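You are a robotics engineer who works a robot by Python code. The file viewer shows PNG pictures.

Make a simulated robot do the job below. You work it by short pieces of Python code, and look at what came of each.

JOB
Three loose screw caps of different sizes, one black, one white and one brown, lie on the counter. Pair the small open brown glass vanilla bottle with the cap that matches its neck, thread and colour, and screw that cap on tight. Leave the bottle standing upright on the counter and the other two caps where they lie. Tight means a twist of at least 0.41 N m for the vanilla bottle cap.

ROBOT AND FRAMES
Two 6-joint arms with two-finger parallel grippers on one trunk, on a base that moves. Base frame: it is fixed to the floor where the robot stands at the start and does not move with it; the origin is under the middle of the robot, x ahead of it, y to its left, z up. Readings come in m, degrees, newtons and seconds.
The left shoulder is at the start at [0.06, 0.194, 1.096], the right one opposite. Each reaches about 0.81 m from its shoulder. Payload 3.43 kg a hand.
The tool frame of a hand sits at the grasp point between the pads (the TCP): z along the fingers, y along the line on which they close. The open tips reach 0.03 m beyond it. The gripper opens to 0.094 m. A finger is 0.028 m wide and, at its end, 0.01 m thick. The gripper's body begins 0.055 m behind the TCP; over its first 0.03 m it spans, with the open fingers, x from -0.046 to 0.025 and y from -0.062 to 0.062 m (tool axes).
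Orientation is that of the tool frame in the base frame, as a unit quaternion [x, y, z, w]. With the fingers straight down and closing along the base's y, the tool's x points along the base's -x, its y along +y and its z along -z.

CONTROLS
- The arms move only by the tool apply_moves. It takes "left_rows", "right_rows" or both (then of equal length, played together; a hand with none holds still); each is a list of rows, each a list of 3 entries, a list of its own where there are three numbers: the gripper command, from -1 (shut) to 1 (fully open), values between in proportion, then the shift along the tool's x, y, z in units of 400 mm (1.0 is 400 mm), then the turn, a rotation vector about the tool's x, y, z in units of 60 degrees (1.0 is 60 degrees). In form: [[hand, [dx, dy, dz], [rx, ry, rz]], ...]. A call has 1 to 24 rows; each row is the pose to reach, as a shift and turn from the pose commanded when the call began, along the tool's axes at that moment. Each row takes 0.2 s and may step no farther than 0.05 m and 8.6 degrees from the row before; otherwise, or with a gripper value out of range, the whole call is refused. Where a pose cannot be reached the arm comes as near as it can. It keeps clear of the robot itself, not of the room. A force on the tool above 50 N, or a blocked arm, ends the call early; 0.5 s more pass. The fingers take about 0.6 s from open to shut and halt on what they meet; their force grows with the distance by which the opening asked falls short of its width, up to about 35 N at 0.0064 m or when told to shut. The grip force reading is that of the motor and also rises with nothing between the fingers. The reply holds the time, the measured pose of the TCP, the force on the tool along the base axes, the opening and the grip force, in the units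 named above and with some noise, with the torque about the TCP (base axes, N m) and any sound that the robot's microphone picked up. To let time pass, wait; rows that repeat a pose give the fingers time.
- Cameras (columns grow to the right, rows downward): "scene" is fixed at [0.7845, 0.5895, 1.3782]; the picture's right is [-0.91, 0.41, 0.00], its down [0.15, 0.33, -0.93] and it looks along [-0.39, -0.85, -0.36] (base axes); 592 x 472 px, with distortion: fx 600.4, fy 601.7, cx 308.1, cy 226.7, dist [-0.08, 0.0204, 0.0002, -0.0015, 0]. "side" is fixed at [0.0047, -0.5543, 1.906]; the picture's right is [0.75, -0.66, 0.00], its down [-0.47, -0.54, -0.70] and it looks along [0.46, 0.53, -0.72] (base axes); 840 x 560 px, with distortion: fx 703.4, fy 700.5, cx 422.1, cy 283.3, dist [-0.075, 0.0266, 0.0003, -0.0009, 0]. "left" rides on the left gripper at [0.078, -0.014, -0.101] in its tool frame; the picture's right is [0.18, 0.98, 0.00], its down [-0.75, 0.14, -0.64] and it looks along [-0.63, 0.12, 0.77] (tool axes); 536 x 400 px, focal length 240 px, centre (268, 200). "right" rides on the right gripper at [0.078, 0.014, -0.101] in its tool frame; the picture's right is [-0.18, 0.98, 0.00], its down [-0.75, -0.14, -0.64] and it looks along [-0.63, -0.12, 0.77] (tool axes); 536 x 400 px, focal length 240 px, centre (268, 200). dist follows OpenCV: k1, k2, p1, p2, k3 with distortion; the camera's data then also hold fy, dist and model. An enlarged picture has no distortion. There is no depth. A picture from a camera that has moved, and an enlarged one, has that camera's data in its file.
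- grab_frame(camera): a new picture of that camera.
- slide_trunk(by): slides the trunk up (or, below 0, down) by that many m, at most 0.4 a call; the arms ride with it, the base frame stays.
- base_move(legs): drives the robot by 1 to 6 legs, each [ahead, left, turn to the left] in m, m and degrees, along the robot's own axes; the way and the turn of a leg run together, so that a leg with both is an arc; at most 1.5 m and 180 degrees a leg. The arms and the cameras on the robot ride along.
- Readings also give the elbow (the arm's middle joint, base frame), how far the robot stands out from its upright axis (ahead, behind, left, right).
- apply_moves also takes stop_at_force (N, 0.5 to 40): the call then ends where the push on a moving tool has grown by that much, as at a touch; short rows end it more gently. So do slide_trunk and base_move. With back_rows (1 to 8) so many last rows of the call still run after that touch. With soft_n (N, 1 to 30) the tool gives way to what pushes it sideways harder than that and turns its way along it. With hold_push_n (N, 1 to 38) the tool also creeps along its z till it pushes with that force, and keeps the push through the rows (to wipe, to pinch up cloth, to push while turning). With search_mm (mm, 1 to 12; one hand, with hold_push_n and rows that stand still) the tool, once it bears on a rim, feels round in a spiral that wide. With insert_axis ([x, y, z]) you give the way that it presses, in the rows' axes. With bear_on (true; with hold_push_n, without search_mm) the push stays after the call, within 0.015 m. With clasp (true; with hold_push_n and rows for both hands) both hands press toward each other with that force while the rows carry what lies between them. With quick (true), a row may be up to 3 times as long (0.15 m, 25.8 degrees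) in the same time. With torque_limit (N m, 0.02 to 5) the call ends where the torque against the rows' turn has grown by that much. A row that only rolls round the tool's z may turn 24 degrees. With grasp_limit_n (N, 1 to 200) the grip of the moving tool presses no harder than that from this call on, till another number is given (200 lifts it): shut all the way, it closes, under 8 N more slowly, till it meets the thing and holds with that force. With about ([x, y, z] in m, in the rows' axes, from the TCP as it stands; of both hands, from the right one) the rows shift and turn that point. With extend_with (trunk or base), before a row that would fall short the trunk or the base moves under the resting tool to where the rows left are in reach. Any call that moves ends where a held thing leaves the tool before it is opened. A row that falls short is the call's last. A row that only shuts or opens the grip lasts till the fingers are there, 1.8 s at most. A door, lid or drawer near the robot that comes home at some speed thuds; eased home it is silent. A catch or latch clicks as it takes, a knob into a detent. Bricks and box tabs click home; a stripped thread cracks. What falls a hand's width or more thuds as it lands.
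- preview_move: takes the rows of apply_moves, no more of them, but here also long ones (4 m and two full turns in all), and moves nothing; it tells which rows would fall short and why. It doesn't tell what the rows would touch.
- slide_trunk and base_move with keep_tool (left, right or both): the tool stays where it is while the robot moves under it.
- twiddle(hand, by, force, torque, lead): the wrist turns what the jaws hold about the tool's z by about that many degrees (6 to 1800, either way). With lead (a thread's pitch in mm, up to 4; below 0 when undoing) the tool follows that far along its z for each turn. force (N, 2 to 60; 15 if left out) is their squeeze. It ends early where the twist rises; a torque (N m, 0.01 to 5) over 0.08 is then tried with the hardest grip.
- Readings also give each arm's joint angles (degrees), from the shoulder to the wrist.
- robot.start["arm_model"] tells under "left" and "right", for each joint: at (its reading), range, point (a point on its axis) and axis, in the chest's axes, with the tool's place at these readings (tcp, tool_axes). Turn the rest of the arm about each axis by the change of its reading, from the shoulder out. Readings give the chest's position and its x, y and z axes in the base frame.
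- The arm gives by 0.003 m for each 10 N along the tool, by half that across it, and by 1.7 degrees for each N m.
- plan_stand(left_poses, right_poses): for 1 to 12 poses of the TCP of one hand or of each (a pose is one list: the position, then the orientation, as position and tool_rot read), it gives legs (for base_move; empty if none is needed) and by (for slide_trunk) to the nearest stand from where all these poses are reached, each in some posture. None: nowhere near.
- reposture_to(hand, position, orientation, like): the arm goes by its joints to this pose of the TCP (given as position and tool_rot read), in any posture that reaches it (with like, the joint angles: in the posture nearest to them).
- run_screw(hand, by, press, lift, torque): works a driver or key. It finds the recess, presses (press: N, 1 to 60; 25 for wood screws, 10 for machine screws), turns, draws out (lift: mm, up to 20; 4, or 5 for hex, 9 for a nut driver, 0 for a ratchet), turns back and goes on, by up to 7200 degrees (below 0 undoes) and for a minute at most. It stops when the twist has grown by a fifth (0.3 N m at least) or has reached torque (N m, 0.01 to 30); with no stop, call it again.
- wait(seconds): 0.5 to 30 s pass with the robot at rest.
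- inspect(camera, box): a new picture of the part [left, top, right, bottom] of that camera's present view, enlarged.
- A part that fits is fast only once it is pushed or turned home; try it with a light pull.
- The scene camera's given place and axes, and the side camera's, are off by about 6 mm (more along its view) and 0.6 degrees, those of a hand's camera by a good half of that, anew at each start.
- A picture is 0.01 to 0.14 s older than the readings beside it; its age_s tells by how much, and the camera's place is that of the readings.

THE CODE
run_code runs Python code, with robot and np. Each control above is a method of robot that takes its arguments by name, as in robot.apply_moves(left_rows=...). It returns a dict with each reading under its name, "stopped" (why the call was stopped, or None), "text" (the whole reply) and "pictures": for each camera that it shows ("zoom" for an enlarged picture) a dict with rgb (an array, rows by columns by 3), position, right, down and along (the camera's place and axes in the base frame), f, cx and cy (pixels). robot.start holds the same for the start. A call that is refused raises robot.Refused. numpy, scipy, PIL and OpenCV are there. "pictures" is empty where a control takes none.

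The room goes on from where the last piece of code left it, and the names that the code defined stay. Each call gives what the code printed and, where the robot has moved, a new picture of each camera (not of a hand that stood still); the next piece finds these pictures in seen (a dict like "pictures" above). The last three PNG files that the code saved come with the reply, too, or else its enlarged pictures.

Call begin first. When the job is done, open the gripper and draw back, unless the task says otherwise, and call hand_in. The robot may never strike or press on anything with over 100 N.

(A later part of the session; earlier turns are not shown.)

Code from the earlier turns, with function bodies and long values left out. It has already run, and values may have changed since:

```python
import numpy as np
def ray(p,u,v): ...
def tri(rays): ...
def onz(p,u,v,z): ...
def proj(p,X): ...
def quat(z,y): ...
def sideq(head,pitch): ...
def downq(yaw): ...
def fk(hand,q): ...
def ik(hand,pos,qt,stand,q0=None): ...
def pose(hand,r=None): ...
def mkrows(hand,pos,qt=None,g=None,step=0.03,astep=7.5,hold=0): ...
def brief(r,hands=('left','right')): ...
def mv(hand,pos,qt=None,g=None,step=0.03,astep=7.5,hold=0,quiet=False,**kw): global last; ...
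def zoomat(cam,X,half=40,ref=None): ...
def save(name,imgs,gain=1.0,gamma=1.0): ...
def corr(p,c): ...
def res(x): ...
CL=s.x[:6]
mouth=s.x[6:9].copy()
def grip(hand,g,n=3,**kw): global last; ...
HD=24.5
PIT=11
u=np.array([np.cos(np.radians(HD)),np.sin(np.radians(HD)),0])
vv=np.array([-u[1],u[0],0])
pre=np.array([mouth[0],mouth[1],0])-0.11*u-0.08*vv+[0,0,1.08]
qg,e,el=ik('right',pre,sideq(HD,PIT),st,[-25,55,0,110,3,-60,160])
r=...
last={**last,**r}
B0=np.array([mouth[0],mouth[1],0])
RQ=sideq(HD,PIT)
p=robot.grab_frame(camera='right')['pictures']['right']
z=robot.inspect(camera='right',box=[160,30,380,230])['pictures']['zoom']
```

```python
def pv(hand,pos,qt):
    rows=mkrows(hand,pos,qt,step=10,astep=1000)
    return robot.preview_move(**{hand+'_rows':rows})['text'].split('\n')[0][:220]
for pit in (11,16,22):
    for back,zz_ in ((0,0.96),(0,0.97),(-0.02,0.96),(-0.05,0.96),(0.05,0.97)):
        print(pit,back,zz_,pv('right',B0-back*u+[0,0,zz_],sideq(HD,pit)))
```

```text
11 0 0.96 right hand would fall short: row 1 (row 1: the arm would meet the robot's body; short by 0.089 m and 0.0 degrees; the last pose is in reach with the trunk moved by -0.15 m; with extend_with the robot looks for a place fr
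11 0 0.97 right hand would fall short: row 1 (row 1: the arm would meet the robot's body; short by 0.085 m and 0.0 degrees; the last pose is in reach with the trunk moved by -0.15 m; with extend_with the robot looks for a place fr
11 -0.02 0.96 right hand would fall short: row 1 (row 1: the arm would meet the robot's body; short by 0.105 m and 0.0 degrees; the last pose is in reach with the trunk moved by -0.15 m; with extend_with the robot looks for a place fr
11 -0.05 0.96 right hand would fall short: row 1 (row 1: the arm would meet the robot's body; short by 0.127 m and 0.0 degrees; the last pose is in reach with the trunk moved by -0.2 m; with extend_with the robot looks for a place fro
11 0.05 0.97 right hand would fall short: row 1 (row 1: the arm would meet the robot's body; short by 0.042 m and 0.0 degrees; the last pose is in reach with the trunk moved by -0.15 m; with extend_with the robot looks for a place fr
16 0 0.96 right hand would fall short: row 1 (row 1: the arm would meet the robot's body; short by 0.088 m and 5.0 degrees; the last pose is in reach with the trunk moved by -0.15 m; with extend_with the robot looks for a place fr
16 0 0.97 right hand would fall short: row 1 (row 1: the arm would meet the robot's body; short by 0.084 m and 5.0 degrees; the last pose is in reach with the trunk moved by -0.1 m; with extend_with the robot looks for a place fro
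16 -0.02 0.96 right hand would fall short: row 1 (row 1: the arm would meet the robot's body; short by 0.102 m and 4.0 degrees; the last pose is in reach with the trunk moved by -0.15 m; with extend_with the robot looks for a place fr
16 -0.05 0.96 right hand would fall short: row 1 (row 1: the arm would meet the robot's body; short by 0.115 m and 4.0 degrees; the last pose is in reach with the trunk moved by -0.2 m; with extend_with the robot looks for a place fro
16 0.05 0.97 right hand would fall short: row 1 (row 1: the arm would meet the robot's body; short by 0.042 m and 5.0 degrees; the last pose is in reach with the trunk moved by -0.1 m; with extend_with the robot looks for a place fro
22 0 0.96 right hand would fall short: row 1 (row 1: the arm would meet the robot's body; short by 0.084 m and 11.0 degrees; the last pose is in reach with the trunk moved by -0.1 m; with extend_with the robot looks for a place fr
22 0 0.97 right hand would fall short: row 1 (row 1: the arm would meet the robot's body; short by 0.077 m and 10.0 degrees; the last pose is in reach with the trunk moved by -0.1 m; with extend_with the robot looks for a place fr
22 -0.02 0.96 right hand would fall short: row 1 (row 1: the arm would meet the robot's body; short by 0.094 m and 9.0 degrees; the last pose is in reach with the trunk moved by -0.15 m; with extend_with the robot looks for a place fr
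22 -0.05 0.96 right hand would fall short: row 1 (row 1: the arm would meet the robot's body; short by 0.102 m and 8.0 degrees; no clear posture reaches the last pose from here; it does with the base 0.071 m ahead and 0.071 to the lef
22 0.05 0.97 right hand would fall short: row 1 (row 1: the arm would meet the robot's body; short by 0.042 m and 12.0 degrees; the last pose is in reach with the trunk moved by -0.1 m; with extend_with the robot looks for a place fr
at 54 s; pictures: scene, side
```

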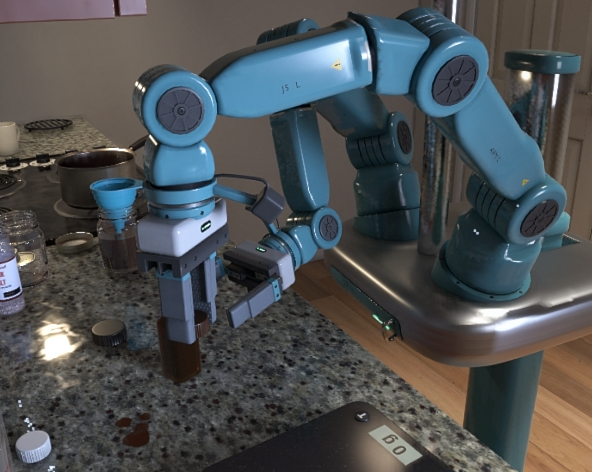

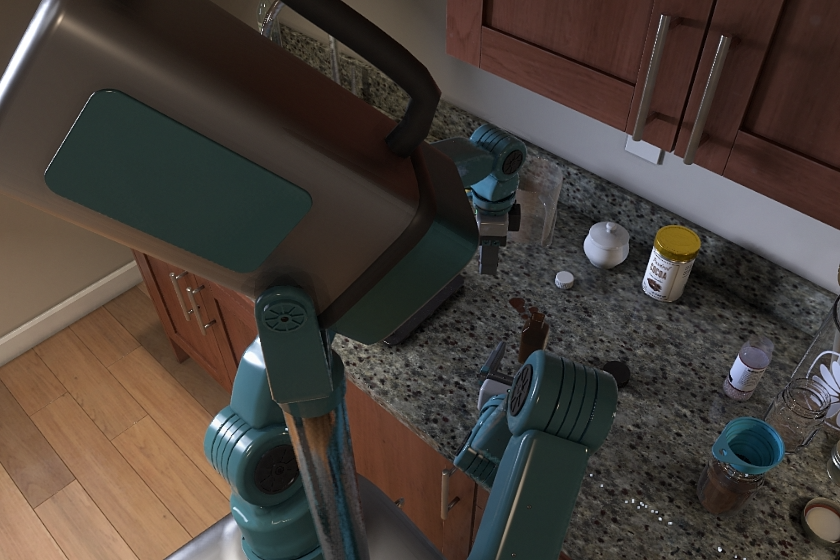

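```python
qs=[-25,55,0,110,3,-60,160]
for pit,back,zz_,dz in [(11,0,0.96,-0.15),(11,-0.05,0.96,-0.2),(16,0,0.97,-0.1),(22,0,0.96,-0.1),(11,0.05,0.97,-0.15),(16,0.05,0.97,-0.1)]:
    P=B0-back*u+[0,0,zz_]
    print(pit,back,zz_,'ok',ik('right',P,sideq(HD,pit),(0.089,-0.2403,0,1.099+dz),qs)[0][:2],'not',ik('right',P,sideq(HD,pit),(0.089,-0.2403,0,1.099+dz+0.05),qs)[0][:2])
Lp=[[*(B0+[0,0,1.04]),*downq(90)],[*(B0+[0,0,1.085]),*downq(0)]]
Rp=[[*(B0+[0,0,0.96]),*RQ],[*(B0-0.06*u+[0,0,0.97]),*RQ]]
Lp=[list(map(float,x)) for x in Lp];Rp=[list(map(float,x)) for x in Rp]
print(robot.plan_stand(left_poses=Lp,right_poses=Rp)['text'])
for stx in [(0.089,-0.18,0,1.05),(0.089,-0.15,0,1.06),(0.089,-0.12,0,1.08),(0.089,-0.18,6,1.05)]:
    print(stx)
    for P in Lp: print(' L',ik('left',P[:3],P[3:],stx))
    for P in Rp: print(' R',ik('right',P[:3],P[3:],stx,qs))
```

```text
11 0 0.96 ok [-39.5  46.8] not [-37.6  53.1]
11 -0.05 0.96 ok [-39.4  48.3] not [-37.8  53.1]
16 0 0.97 ok [-38.5  50. ] not [-36.6  56.6]
22 0 0.96 ok [-38.6  49.6] not [-36.8  55.9]
11 0.05 0.97 ok [-42.1  40. ] not [-40.  47.]
16 0.05 0.97 ok [-40.6  44.9] not [-38.5  52.3]
legs: None
by: None
(0.089, -0.18, 0, 1.05)
 L (array([-18. ,  45.1,   0. ,  62.6, -19.4,  79.4, 112.8]), 0.0, array([0.3876, 0.0102, 1.2645]))
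 L (array([-19.6,  45.2,   0. ,  53.8, -18.9,  88.1,  21.4]), 0.0, array([0.3856, 0.0038, 1.2665]))
 R (array([-28.3,  55. ,   0. , 115.2,   9.5, -61.7, 159.1]), 0.0, array([ 0.3967, -0.3021,  1.2406]))
 R (array([-29.9,  49.3,   0. , 129.3,  10.4, -70. , 160.5]), 0.0, array([ 0.3785, -0.3129,  1.2655]))
(0.089, -0.15, 0, 1.06)
 L (array([-20.5,  47.9,   0. ,  61.2, -19.1,  78.8, 115.6]), 0.0, array([0.3929, 0.0229, 1.2674]))
 L (array([-22.1,  47.9,   0. ,  52.7, -18.6,  87.4,  24.2]), 0.0, array([0.3903, 0.017 , 1.2697]))
 R (array([-23.8,  54.1,   0. , 118.4,   4.5, -64. , 160.2]), 0.0, array([ 0.4044, -0.2933,  1.2473]))
 R (array([-24.5,  48.7,   0. , 132.4,   4.9, -72.6, 160.9]), 0.0, array([ 0.3882, -0.3052,  1.2701]))
(0.089, -0.12, 0, 1.08)
 L (array([-22.6,  51.4,   0. ,  60.4, -19. ,  76.9, 118.4]), 0.0, array([0.3995, 0.0351, 1.2767]))
 L (array([-24.1,  51. ,   0. ,  52.6, -18.3,  85.1,  27.1]), 0.0, array([0.3954, 0.0304, 1.2807]))
 R (array([-18.3,  55.1,   0. , 120.6,  -1.3, -67.2, 160.9]), 0.0, array([ 0.4165, -0.284 ,  1.2544]))
 R (array([-17.9,  50.3,   0. , 134.4,  -1.6, -76.1, 160.6]), 0.0, array([ 0.4038, -0.2976,  1.2742]))
(0.089, -0.18, 6, 1.05)
 L (array([-23.3,  52.5,   0. ,  52.5, -18.5,  83.6, 110.8]), 0.0, array([0.3837, 0.0013, 1.2434]))
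 L (array([-24.8,  53.8,   0. ,  41.3, -18.2,  93.4,  19. ]), 0.0, array([ 0.3853, -0.0081,  1.2401]))
 R (array([-23. ,  51.6,   0. , 120.2,   9.8, -65.3, 158.7]), 0.0, array([ 0.4137, -0.2999,  1.2462]))
 R (array([-24.7,  46.4,   0. , 133.9,  11. , -73.7, 160.2]), 0.0, array([ 0.3962, -0.3094,  1.269 ]))
at 54 s; pictures: scene, side
```

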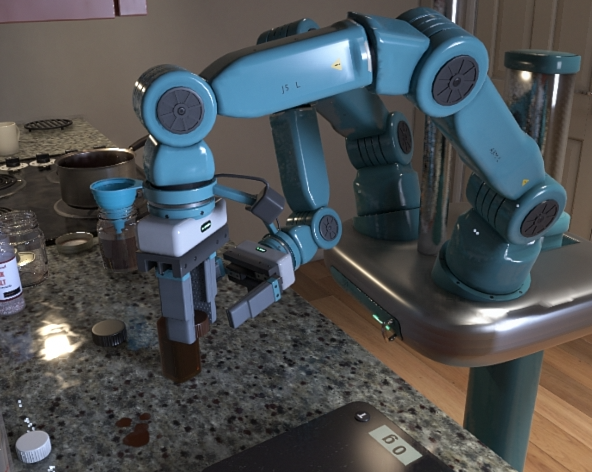

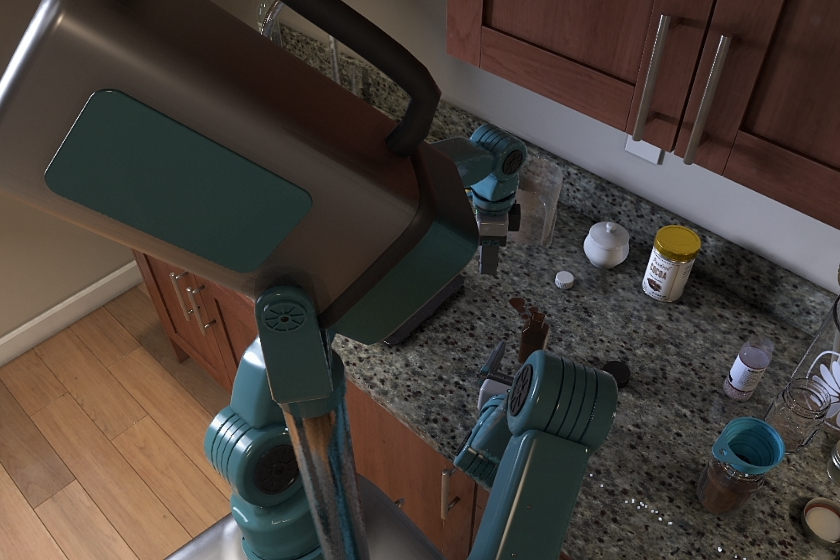

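```python
mv('right',B0-0.10*u-0.04*vv+[0,0,1.03],RQ,step=0.02)
print(last['text'].split('right_elbow')[1][:300])
r=robot.base_move(legs=[[-0.003,0.08,0]],keep_tool='both');last={**last,**r};brief(r);print(r['robot x, y, heading'])
r=robot.slide_trunk(by=-0.03,keep_tool='both');last={**last,**r};brief(r);print(r['chest position'])
print(pv('right',B0+[0,0,0.96],RQ));print(pv('right',B0-0.07*u+[0,0,0.97],RQ))
print(pv('left',B0+[0,0,1.085],downq(0)))
```

```text
t 55.4 stopped: None
  right [ 0.5779 -0.1663  1.0273] z [ 0.894  0.404 -0.194] yaw_y -155.6 F [0.3, 0.1, 0.9] M [-0.03, 0.04, -0.03] w 0.094 gf 0.0 q [-33.9, 47.5, 0.0, 132.4, 14.5, -71.1, 160.5]
: [0.3631, -0.3641, 1.3241]
right joints allow a turn about the tool's z of: [10.0, -330.0]
trunk travel left (down, up): [-0.528, 0.062]
robot x, y, heading: [0.0887, -0.2403, -0.1]
stands out: [0.621, 0.308, 0.356, 0.356]
chest position: [0.0887, -0.2395, 1.0988]
chest axes: [[1.0, -0.001, 0.0], [
t 58.3 stopped: None
  left [0.6605 0.0364 1.0797] z [-0.002 -0.006 -1.   ] yaw_y -45.0 F [-0.1, -0.7, 0.3] M [0.02, 0.03, 0.0] w 0.0331 gf 21.0 q [-6.6, 41.2, 0.0, 64.0, -20.1, 77.9, -33.5]
  right [ 0.5778 -0.1701  1.0292] z [ 0.895  0.402 -0.194] yaw_y -155.8 F [0.6, -0.5, -0.4] M [0.0, 0.0, 0.01] w 0.094 gf 0.1 q [-19.2, 40.8, 0.0, 140.6, -0.1, -72.6, 160.5]
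[0.0881, -0.1596, 0.0]
t 59.5 stopped: None
  left [0.66   0.0386 1.0811] z [-0.    -0.006 -1.   ] yaw_y -45.0 F [0.3, -0.2, 0.6] M [0.0, 0.01, -0.01] w 0.0331 gf 20.7 q [-7.7, 40.9, 0.0, 59.5, -19.8, 82.8, -34.3]
  right [ 0.5774 -0.1679  1.0297] z [ 0.894  0.404 -0.194] yaw_y -155.6 F [-1.0, 0.8, 0.2] M [0.01, 0.0, 0.04] w 0.094 gf 0.1 q [-21.2, 35.1, 0.0, 141.0, 1.9, -67.3, 160.4]
[0.0862, -0.1592, 1.0711]
every row is in reach
every row is in reach
every row is in reach
at 60 s; pictures: scene, right, side
```

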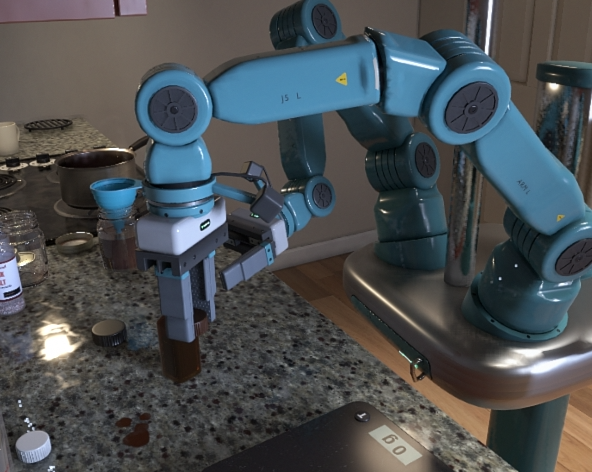

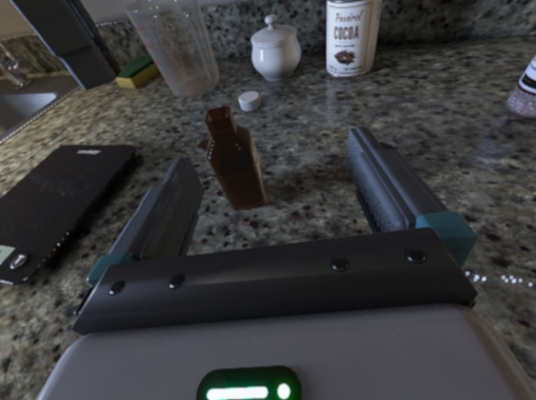

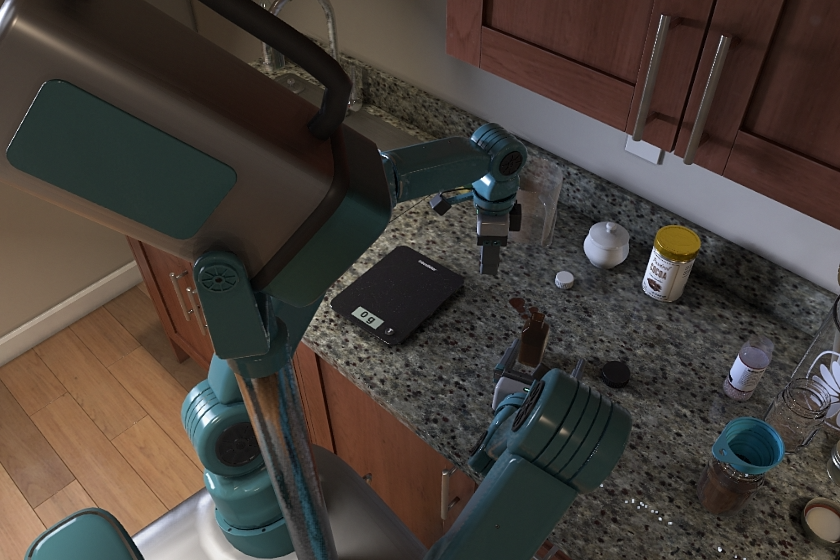

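```python
_brief=brief
def brief(r,hands=('left','right')):
    _brief(r,hands)
    for l in r['text'].split('\n'):
        if not any(l.startswith(k) for k in ('time_s','left_','right_','trunk travel','robot x','stands out','chest ','left joints','right joints')): print('   >',l)
mv('right',B0-0.075*u+[0,0,0.975],RQ,step=0.02,hold=1)
mv('right',B0-0.04*u+[0,0,0.967],RQ,step=0.01,stop_at_force=4)
mv('right',B0-0.002*u+[0,0,0.961],RQ,step=0.01,stop_at_force=4)
z=robot.inspect(camera='right',box=[130,0,410,240])['pictures']['zoom'];save('a.png',[z],gamma=.7)
z2=robot.inspect(camera='scene',box=[130,240,330,400])['pictures']['zoom'];save('b.png',[z2],gamma=.7)
```

```text
t 61.0 stopped: None
  right [ 0.5855 -0.1193  0.974 ] z [ 0.894  0.403 -0.194] yaw_y -155.7 F [-1.1, -0.3, 0.3] M [-0.01, -0.01, 0.01] w 0.094 gf 0.0 q [-25.6, 50.3, 0.0, 133.7, 6.2, -75.2, 161.0]
t 63.3 stopped: None
  right [ 0.6157 -0.1055  0.9673] z [ 0.892  0.413 -0.186] yaw_y -155.2 F [-0.3, 0.1, 0.0] M [-0.01, -0.02, -0.01] w 0.094 gf 0.1 q [-24.6, 53.2, 0.0, 126.0, 4.6, -70.6, 160.9]
t 65.4 stopped: None
  right [ 0.6516 -0.0908  0.9596] z [ 0.895  0.404 -0.188] yaw_y -155.8 F [0.4, 0.5, 0.1] M [-0.01, 0.02, -0.02] w 0.094 gf 0.1 q [-24.4, 56.9, 0.0, 116.8, 5.1, -65.4, 160.4]
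at 65 s; pictures: scene, right, side, a.png, b.png
```

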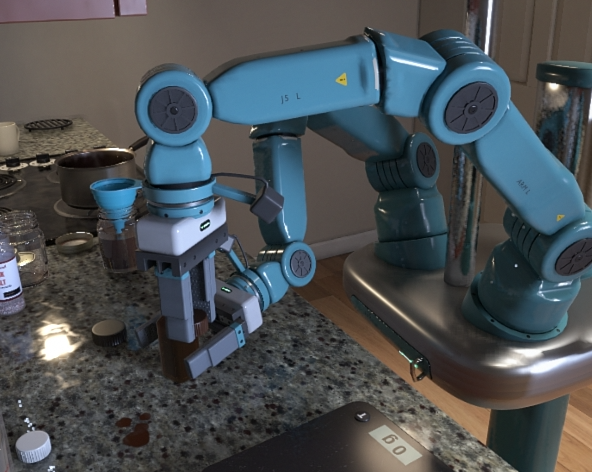

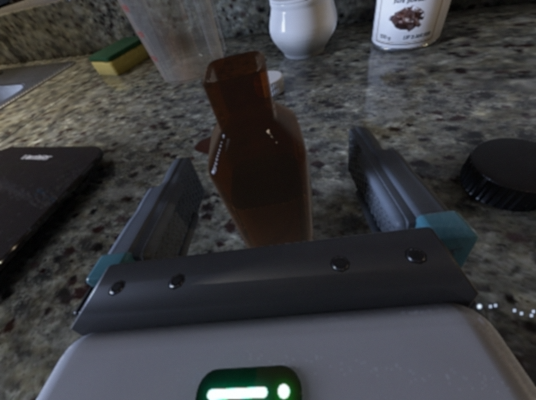

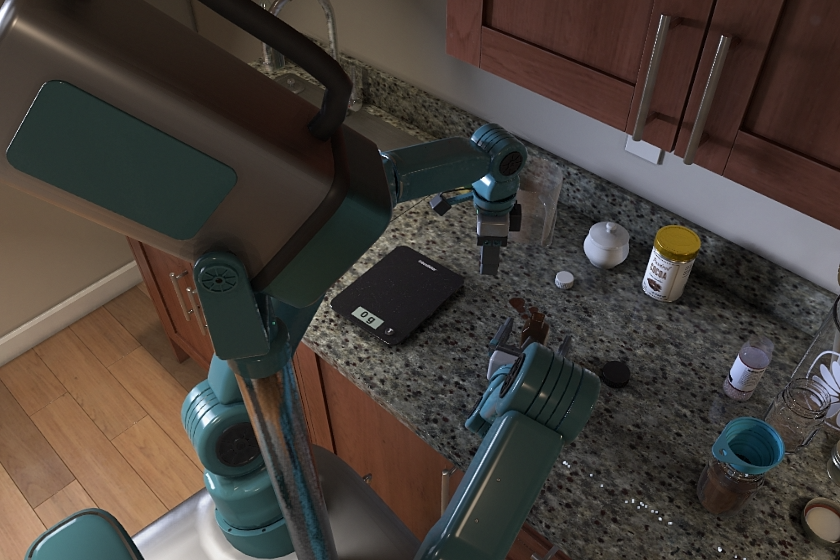

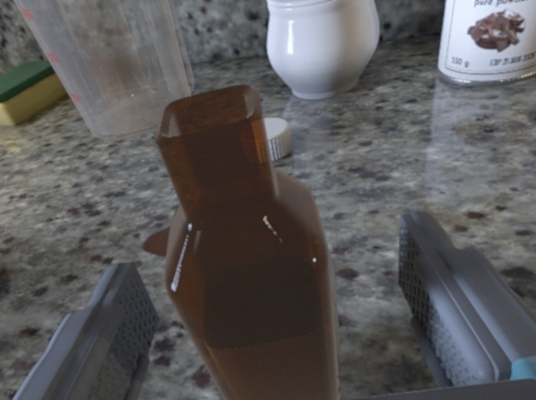

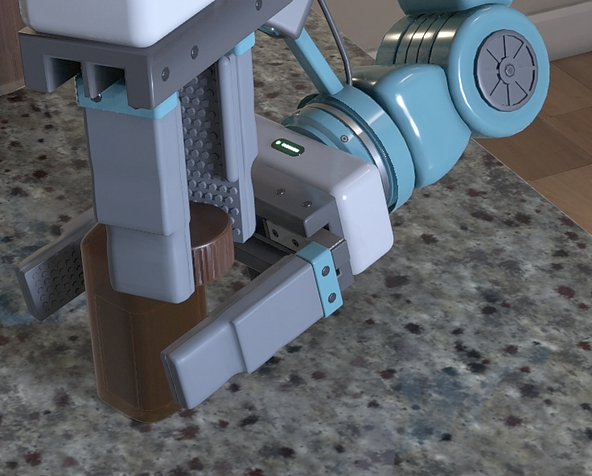

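```python
grip('right',0.15,n=3)
z=robot.inspect(camera='right',box=[170,100,370,250])['pictures']['zoom'];save('a.png',[z],gamma=.6)
p0,R0=pose('right');print('bottle in tool frame',R0.inv().apply(B0+[0,0,0.96]-p0))
```

```text
t 66.4 stopped: None
  right [ 0.6515 -0.0907  0.96  ] z [ 0.894  0.405 -0.191] yaw_y -155.6 F [-0.4, 0.4, -0.2] M [0.04, 0.03, 0.01] w 0.0539 gf 0.1 q [-24.5, 56.6, 0.0, 116.8, 5.4, -64.8, 159.9]
bottle in tool frame [ 0.0003 -0.0013  0.0017]
at 66 s; pictures: scene, right, side, a.png
```

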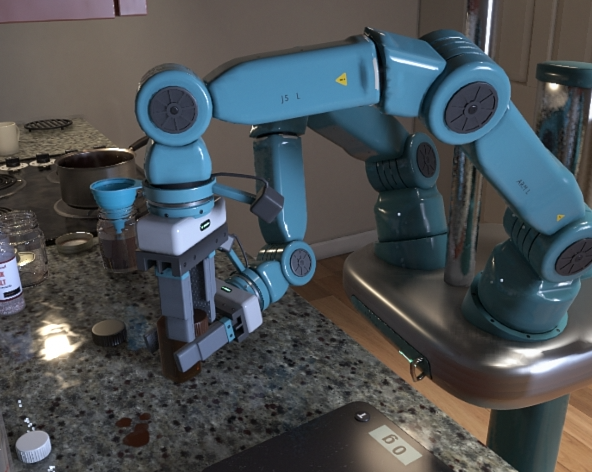

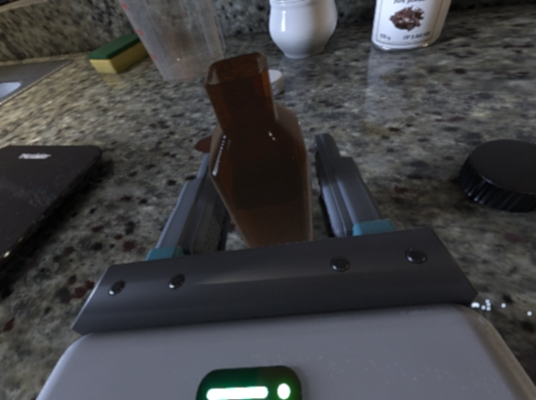

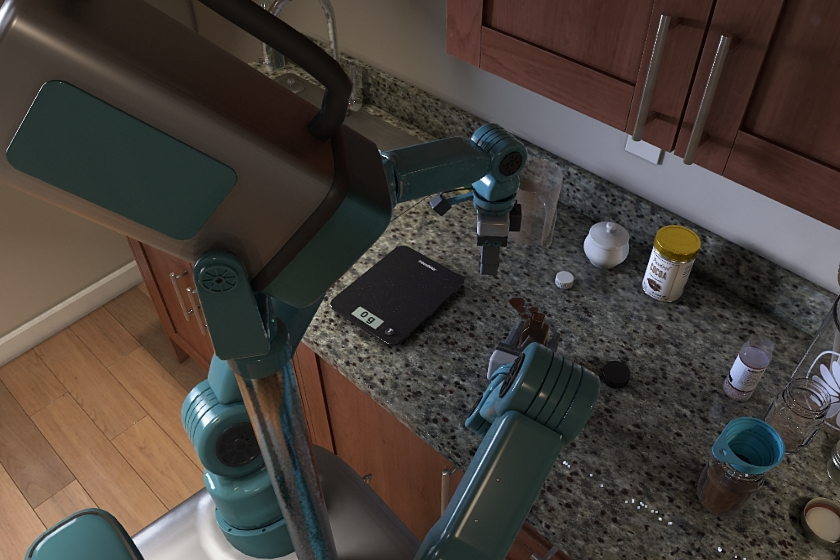

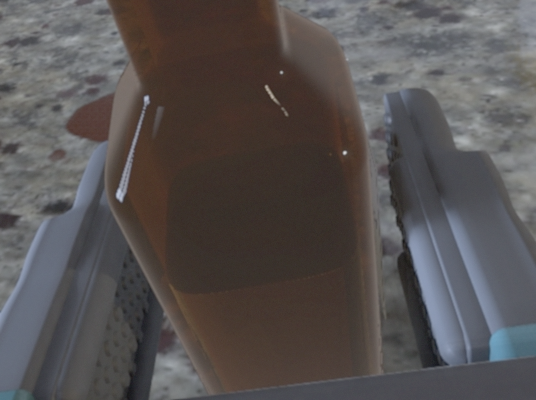

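```python
r=robot.apply_moves(right_rows=[[0.15,[0,-0.0013/0.4,0],[0,0,0]]]*2);last={**last,**r};brief(r,('right',))
grip('right',-1,n=8,grasp_limit_n=6)
grip('right',-1,n=4,grasp_limit_n=200)
r=robot.wait(seconds=1);last={**last,**r};brief(r)
z=robot.inspect(camera='right',box=[130,0,410,240])['pictures']['zoom'];save('a.png',[z],gamma=.7)
```

```text
t 67.1 stopped: None
  right [ 0.6489 -0.0885  0.96  ] z [ 0.894  0.405 -0.191] yaw_y -155.6 F [0.1, 0.5, 0.9] M [0.01, 0.01, 0.03] w 0.0539 gf 0.1 q [-24.7, 56.7, 0.0, 116.8, 5.7, -64.9, 159.9]
t 69.5 stopped: None
  right [ 0.6488 -0.0885  0.9602] z [ 0.894  0.404 -0.194] yaw_y -155.6 F [0.6, -0.1, 0.0] M [0.03, -0.02, -0.02] w 0.0463 gf 4.9 q [-24.7, 56.7, 0.0, 116.8, 5.6, -64.9, 159.9]
t 70.4 stopped: None
  right [ 0.6489 -0.0886  0.9601] z [ 0.894  0.405 -0.19 ] yaw_y -155.6 F [1.1, -0.7, 0.4] M [0.06, 0.01, -0.01] w 0.0461 gf 33.5 q [-24.7, 56.7, 0.0, 116.8, 5.6, -64.9, 160.0]
t 71.4 stopped: None
  left [0.66   0.0384 1.0808] z [-0.    -0.006 -1.   ] yaw_y -45.0 F [0.6, -0.3, 0.7] M [0.02, 0.01, 0.02] w 0.0331 gf 20.2 q [-7.6, 40.9, 0.0, 59.5, -19.8, 82.8, -34.3]
  right [ 0.6489 -0.0886  0.9601] z [ 0.894  0.405 -0.19 ] yaw_y -155.6 F [0.4, -0.5, 0.9] M [0.0, -0.01, -0.03] w 0.0461 gf 34.0 q [-24.7, 56.7, 0.0, 116.8, 5.6, -64.9, 160.0]
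at 71 s; pictures: scene, right, side, a.png
```

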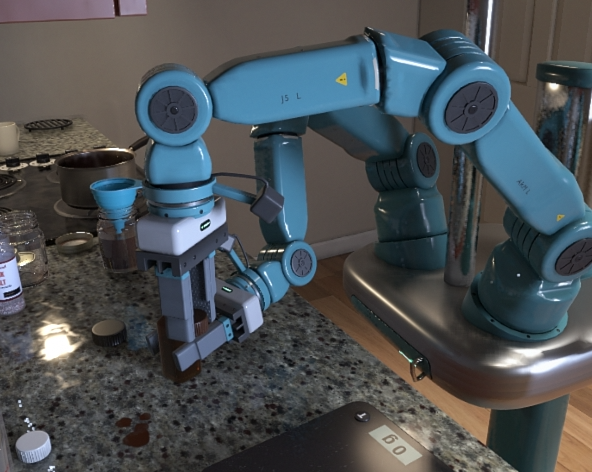

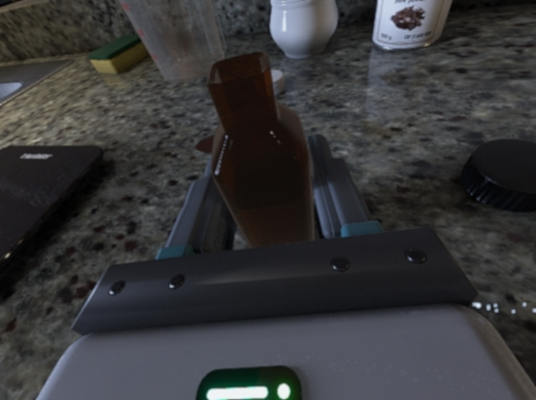

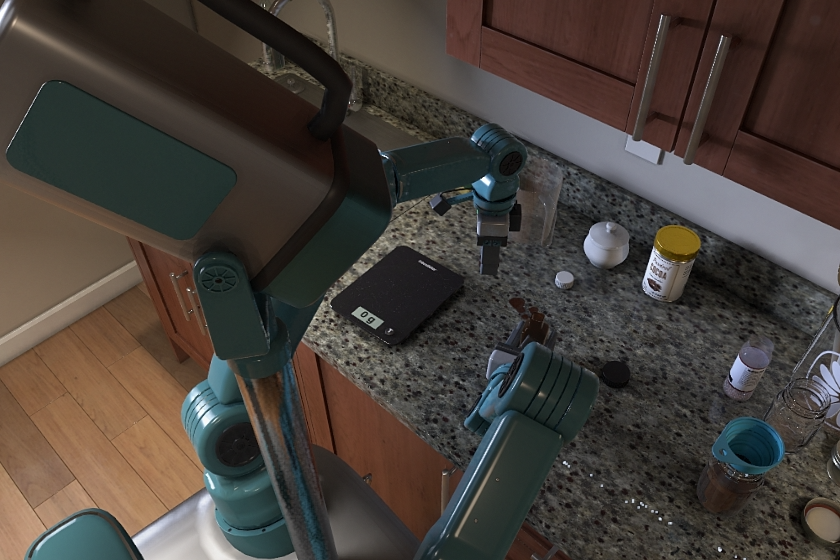

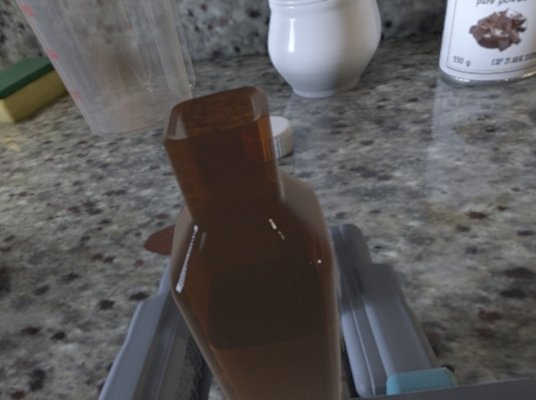

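```python
mv('left',[0.66,-0.01,1.085],downq(45),quiet=True)
mv('left',[mouth[0]-0.015,mouth[1]+0.025,1.082],downq(135),hold=1)
z=zoomat('left',mouth,half=45);save('a.png',[z],gamma=.6);print(proj(corr(z,CL),mouth));zm1=z
```

```text
t 77.6 stopped: None
  left [ 0.6396 -0.0631  1.0828] z [-0.001 -0.002 -1.   ] yaw_y -225.2 F [1.3, 0.9, -0.7] M [-0.01, 0.01, 0.0] w 0.0331 gf 20.7 q [-18.6, 41.8, 0.0, 64.4, -19.2, 80.8, 157.8]
[222.1685 223.2533]
at 78 s; pictures: scene, left, side, a.png
```

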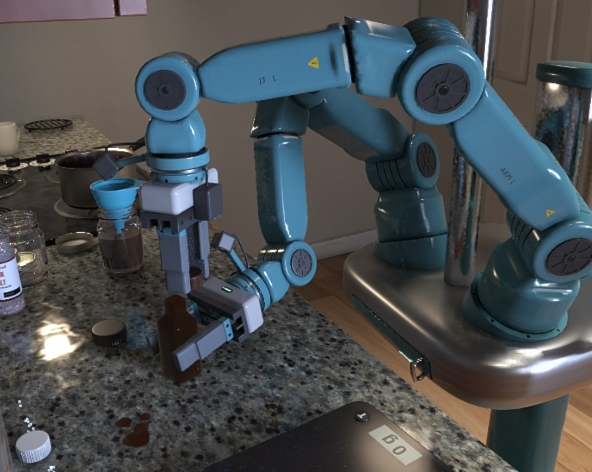

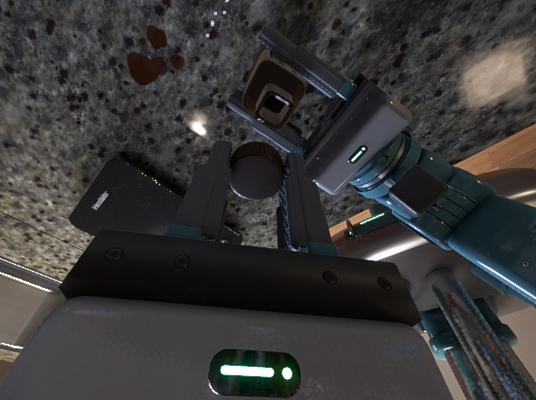

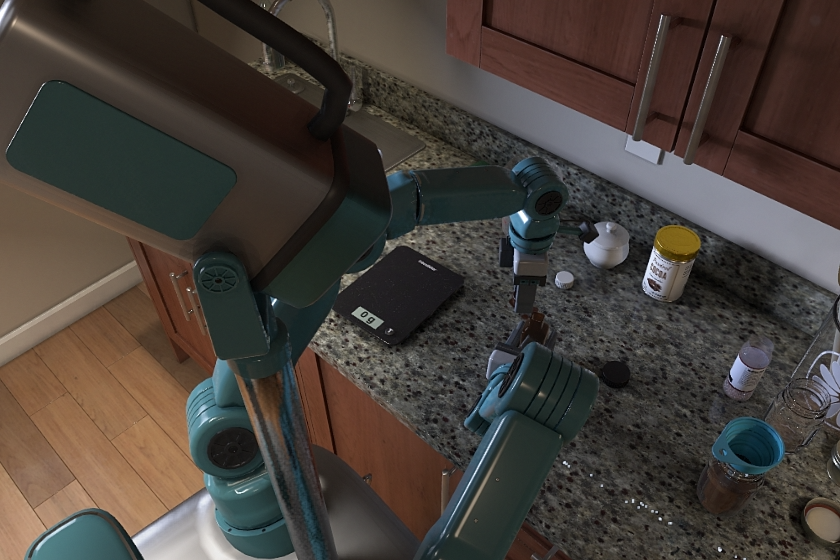

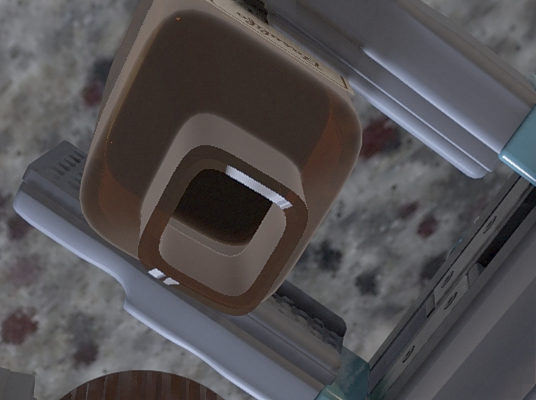

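```python
m2=onz(corr(zm1,CL),224,230,mouth[2]);print(m2)
M=(m2+mouth)/2
mv('left',[M[0],M[1],1.075],downq(135),step=0.01,quiet=True)
mv('left',[M[0],M[1],1.061],downq(135),step=0.005,hold=2,stop_at_force=3)
def look():
    zr=robot.inspect(camera='right',box=[150,0,330,134])['pictures']['zoom'];save('a.png',[zr],gamma=.6)
    zs=zoomat('scene',[M[0]+0.008,M[1],1.025],half=32);save('b.png',[zs],gamma=.6)
    zl=robot.inspect(camera='left',box=[195,110,320,205])['pictures']['zoom'];save('c.png',[zl],gamma=.6)
    return zr,zs,zl
zr,zs,zl=look()
```

```text
[ 0.6515 -0.0884  1.0201]
t 79.8 stopped: None
  left [ 0.6524 -0.0879  1.0605] z [ 0.002 -0.001 -1.   ] yaw_y -225.0 F [0.2, 0.0, -0.1] M [-0.01, 0.0, 0.02] w 0.0331 gf 21.1 q [-19.7, 47.4, 0.0, 60.0, -19.1, 80.2, 159.1]
at 80 s; pictures: scene, left, side, a.png, b.png, c.png
```

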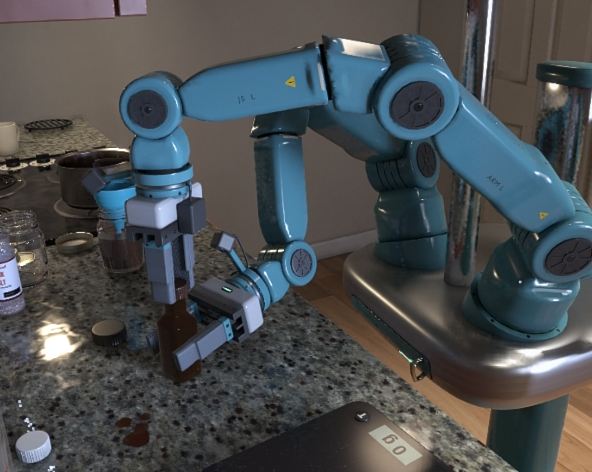

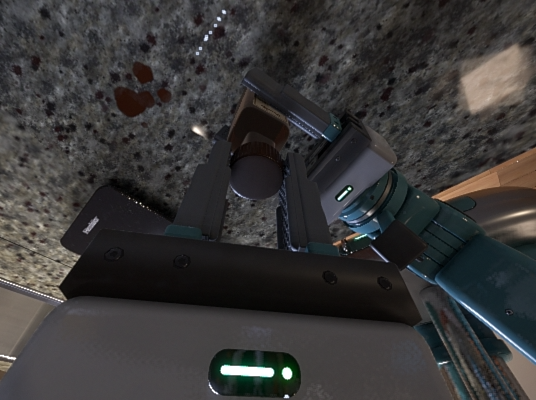

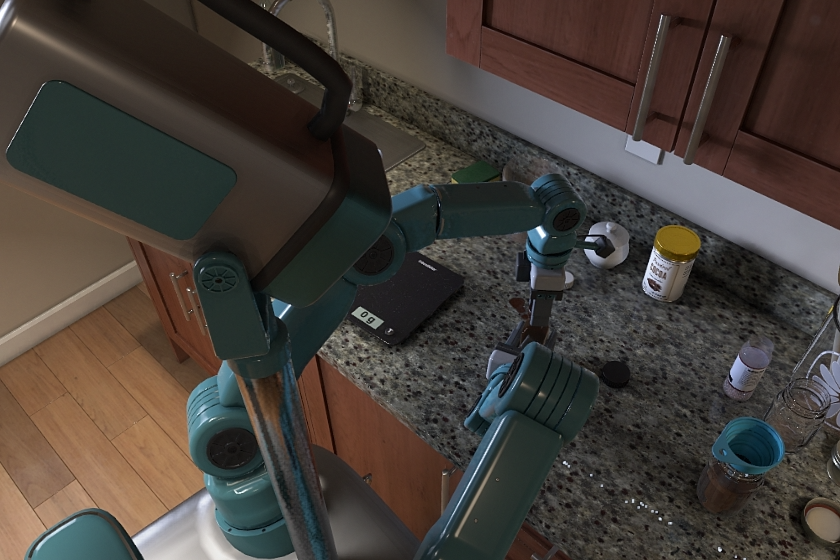

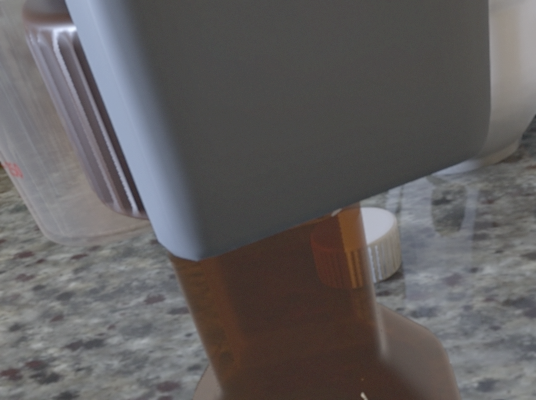

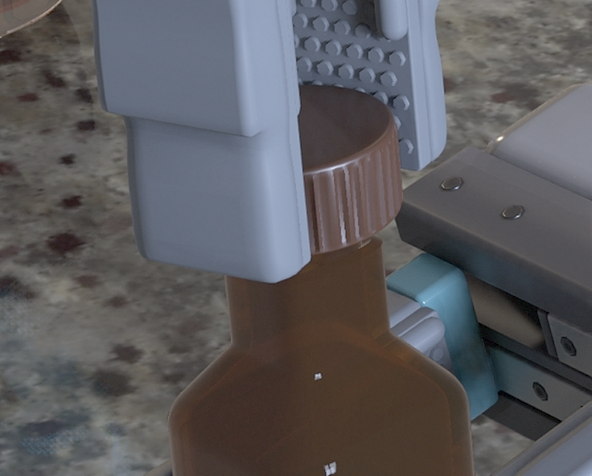

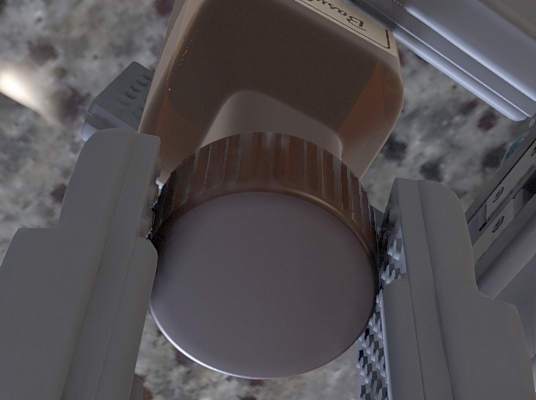

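```python
r=mv('left',[M[0],M[1],1.033],downq(135),step=0.0015,stop_at_force=3)
r=robot.wait(seconds=0.6);last={**last,**r};brief(r)
zr,zs,zl=look()
```

```text
t 83.3 stopped: stopped in row 15 (left hand): the force on the tool changed by as much as was asked; the commanded pose now lies on the row's line, as far along as the tool got
  left [ 0.6515 -0.0893  1.0436] z [ 0.003  0.001 -1.   ] yaw_y -225.2 F [1.0, 1.1, 0.8] M [0.03, -0.09, -0.03] w 0.0331 gf 20.6 q [-19.2, 47.5, 0.0, 62.9, -19.5, 77.0, 159.6]
   > stopped in row 15 (left hand): the force on the tool changed by as much as was asked; the commanded pose now lies on the row's line, as far along as the tool got
t 83.9 stopped: None
  left [ 0.6514 -0.0897  1.0436] z [ 0.005  0.002 -1.   ] yaw_y -225.3 F [0.2, 2.5, -0.2] M [0.08, -0.08, 0.0] w 0.0331 gf 21.4 q [-19.3, 47.5, 0.0, 63.0, -19.6, 77.0, 159.8]
  right [ 0.6487 -0.0888  0.9601] z [ 0.894  0.402 -0.196] yaw_y -155.8 F [-1.1, -1.9, -0.3] M [0.05, 0.07, -0.04] w 0.0461 gf 33.9 q [-24.7, 56.6, 0.0, 116.9, 5.6, -64.9, 160.1]
at 84 s; pictures: scene, left, side, a.png, b.png, c.png
```

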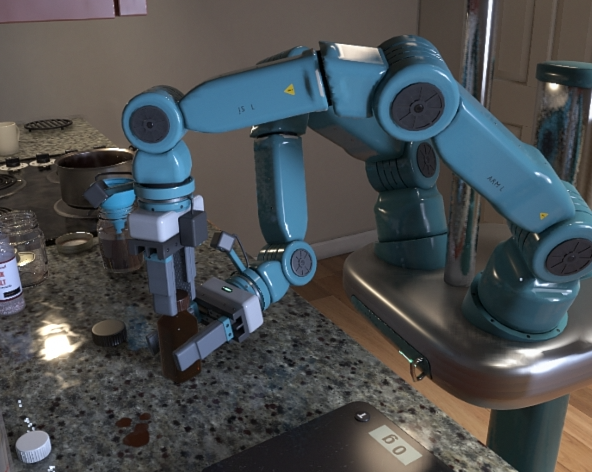

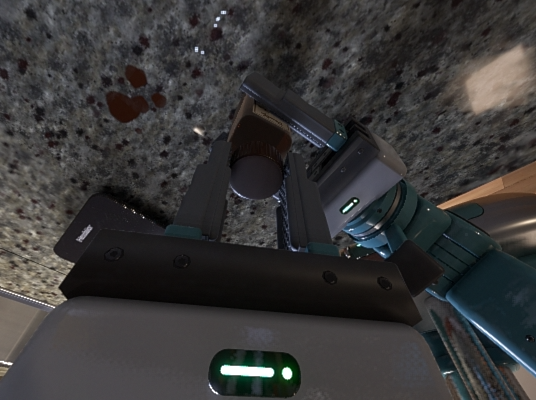

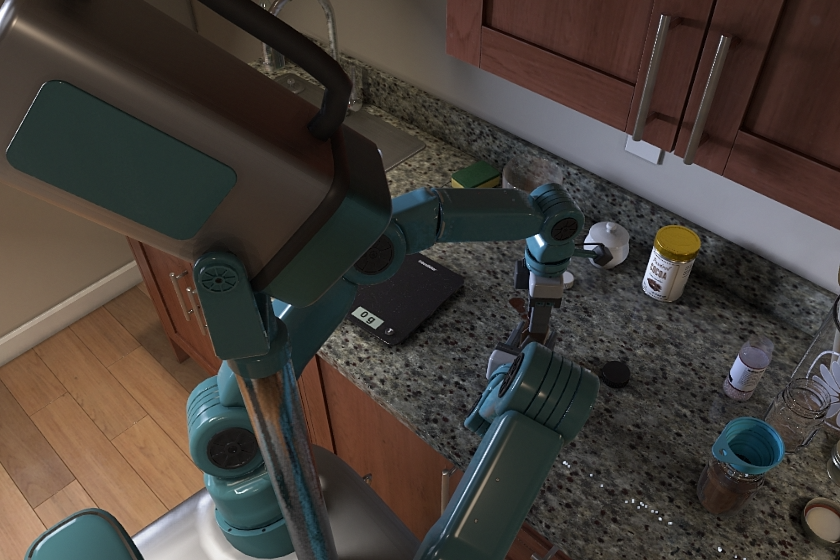

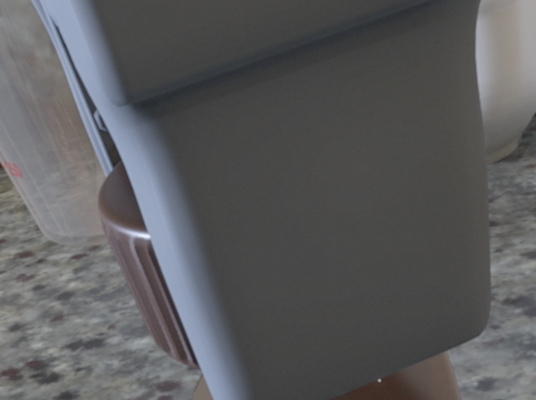

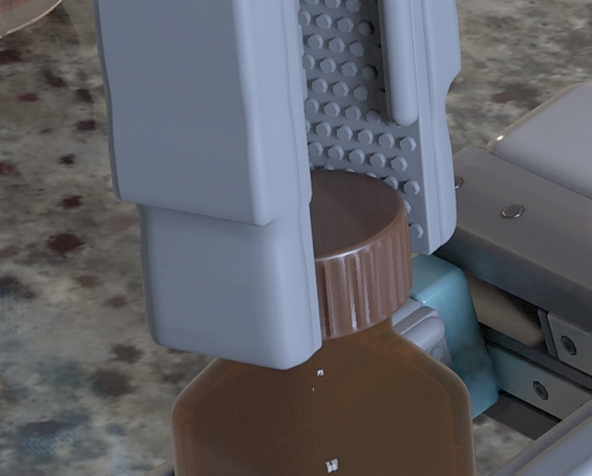

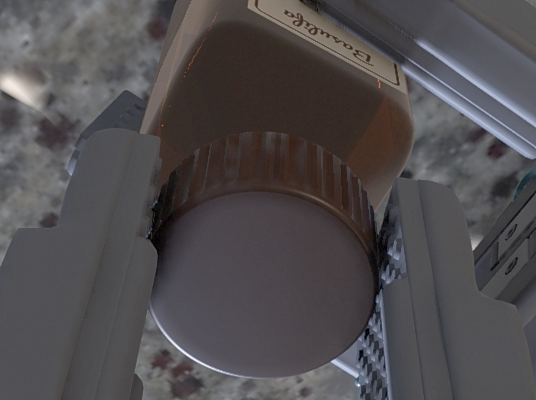

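```python
grip('left',-1,n=3,grasp_limit_n=200)
def turn(deg,per=8,push=5,tl=0.25):
    global last
    n=int(np.ceil(abs(deg)/per))
    rows=[[-1,[0,0,0],[0,0,deg*(i/n)/60]] for i in range(1,n+1)]
    kw={}
    if push: kw['hold_push_n']=push
    if tl: kw['torque_limit']=tl
    r=robot.apply_moves(left_rows=rows,**kw);last={**last,**r};brief(r);return r
r=turn(56)
r=turn(56)
zr,zs,zl=look()
```

```text
t 84.5 stopped: None
  left [ 0.6518 -0.0895  1.0435] z [-0.002  0.001 -1.   ] yaw_y -225.3 F [0.4, 0.7, -0.7] M [0.06, -0.16, 0.01] w 0.033 gf 34.4 q [-19.1, 47.8, 0.0, 62.3, -19.4, 77.6, 159.5]
t 86.4 stopped: None
  left [ 0.6517 -0.087   1.0429] z [-0.003  0.    -1.   ] yaw_y 78.9 F [0.1, 1.8, 3.7] M [0.09, -0.06, 0.05] w 0.033 gf 34.1 q [-19.1, 47.7, 0.0, 62.6, -19.4, 77.3, 103.6]
  right [ 0.6488 -0.0887  0.96  ] z [ 0.894  0.403 -0.197] yaw_y -155.7 F [1.0, -1.6, 0.3] M [0.0, 0.17, -0.03] w 0.0461 gf 33.9 q [-24.8, 56.6, 0.0, 116.8, 5.8, -64.5, 159.9]
t 88.4 stopped: None
  left [ 0.6506 -0.0881  1.0425] z [ 0.003  0.007 -1.   ] yaw_y 23.1 F [0.5, 1.4, 4.7] M [0.09, -0.09, 0.02] w 0.033 gf 34.4 q [-19.2, 47.6, 0.0, 63.0, -19.7, 77.1, 48.0]
  right [ 0.6487 -0.0889  0.9601] z [ 0.894  0.402 -0.196] yaw_y -155.8 F [-0.1, -2.3, -0.2] M [0.02, 0.15, -0.05] w 0.0461 gf 33.4 q [-24.7, 56.6, 0.0, 116.8, 5.7, -64.7, 160.0]
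at 88 s; pictures: scene, left, side, a.png, b.png, c.png
```

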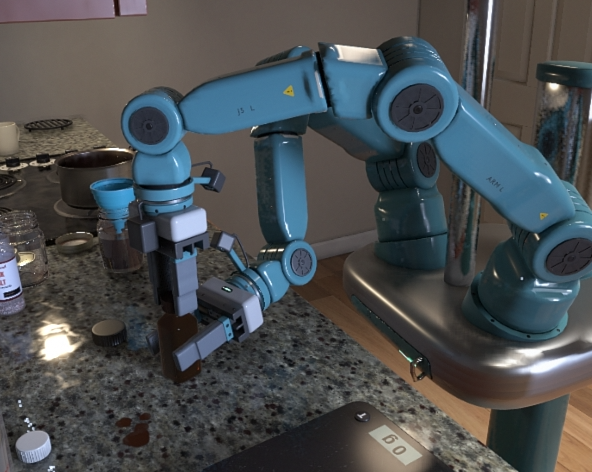

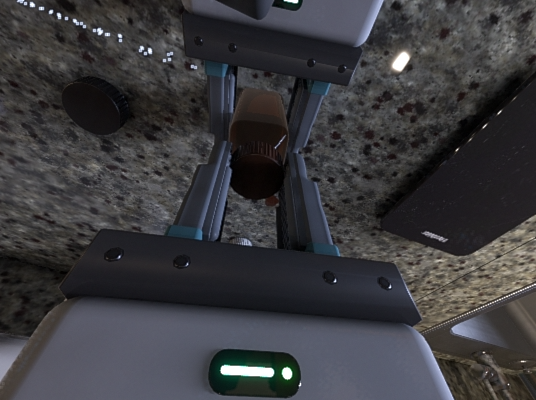

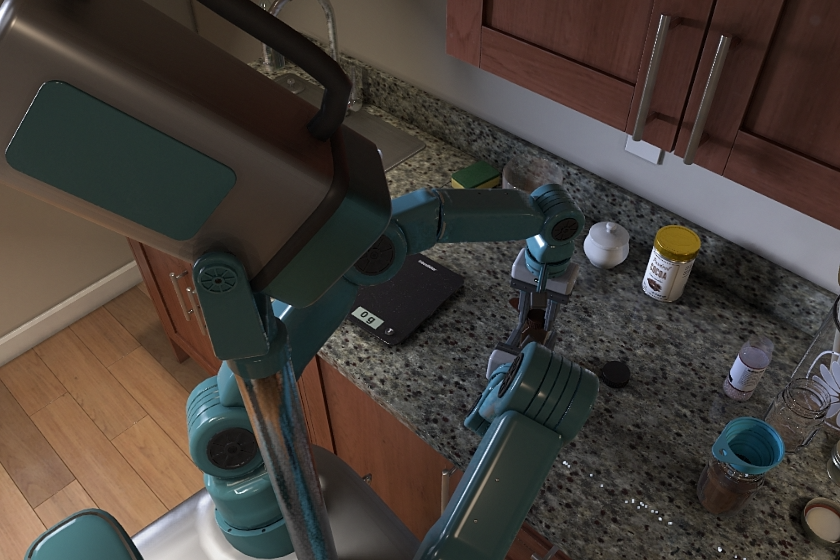

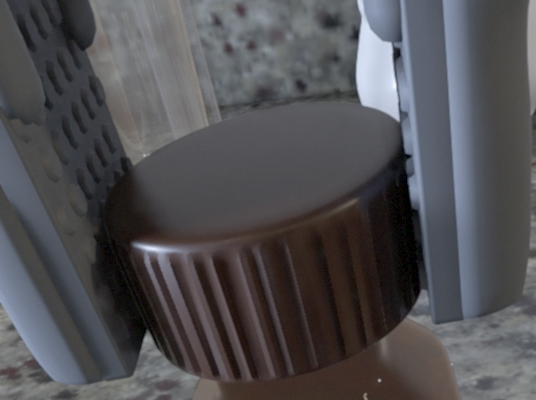

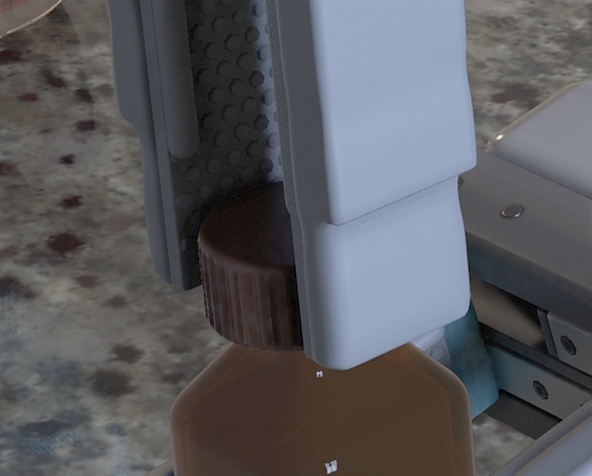

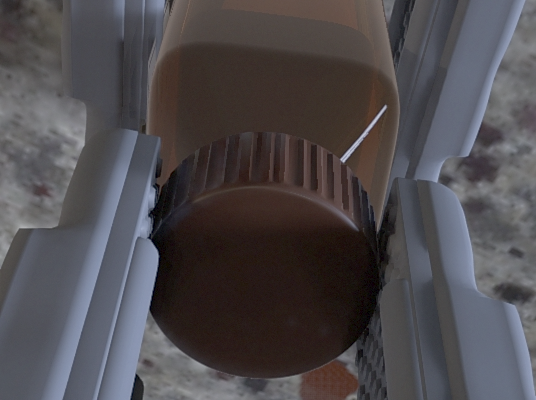

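```python
tot=112
for i in range(4):
    r=turn(52,per=6.5)
    tot+=52
    if r['stopped']: break
print(tot)
zr,zs,zl=look()
```

```text
t 90.4 stopped: None
  left [ 0.6514 -0.0883  1.0411] z [ 0.002  0.001 -1.   ] yaw_y -28.7 F [0.7, 2.5, 3.9] M [0.22, -0.08, 0.01] w 0.033 gf 33.9 q [-19.1, 47.6, 0.0, 63.2, -19.6, 76.8, -3.8]
  right [ 0.6487 -0.0889  0.9601] z [ 0.895  0.401 -0.196] yaw_y -155.9 F [-1.4, -1.5, 0.0] M [-0.05, 0.12, -0.02] w 0.0461 gf 33.6 q [-24.8, 56.6, 0.0, 116.9, 5.8, -64.6, 160.0]
t 92.4 stopped: None
  left [ 0.6517 -0.0883  1.0411] z [-0.002  0.001 -1.   ] yaw_y -80.9 F [0.5, 2.0, 3.2] M [0.17, -0.19, 0.02] w 0.033 gf 34.1 q [-19.1, 47.6, 0.0, 63.2, -19.6, 76.8, -55.9]
  right [ 0.6487 -0.0889  0.9601] z [ 0.895  0.401 -0.196] yaw_y -155.9 F [0.8, -2.6, 0.1] M [-0.01, 0.13, -0.04] w 0.0461 gf 33.2 q [-24.7, 56.6, 0.0, 116.9, 5.8, -64.6, 160.0]
t 94.3 stopped: stopped in row 8 (left hand): the torque grew by the amount asked; the commanded pose is now the measured one
  left [ 0.652  -0.0882  1.0401] z [-0.     0.004 -1.   ] yaw_y -118.9 F [1.1, 0.6, -0.3] M [0.07, -0.1, -0.43] w 0.033 gf 33.9 q [-19.1, 47.9, 0.0, 62.7, -19.6, 77.2, -94.2]
  right [ 0.6487 -0.0888  0.9601] z [ 0.892  0.406 -0.201] yaw_y -155.6 F [0.9, -0.7, 0.2] M [0.06, 0.08, 0.45] w 0.0461 gf 33.5 q [-24.7, 56.4, 0.0, 117.0, 5.5, -64.2, 160.2]
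   > stopped in row 8 (left hand): the torque grew by the amount asked; the commanded pose is now the measured one
268
at 94 s; pictures: scene, left, side, a.png, b.png, c.png
```

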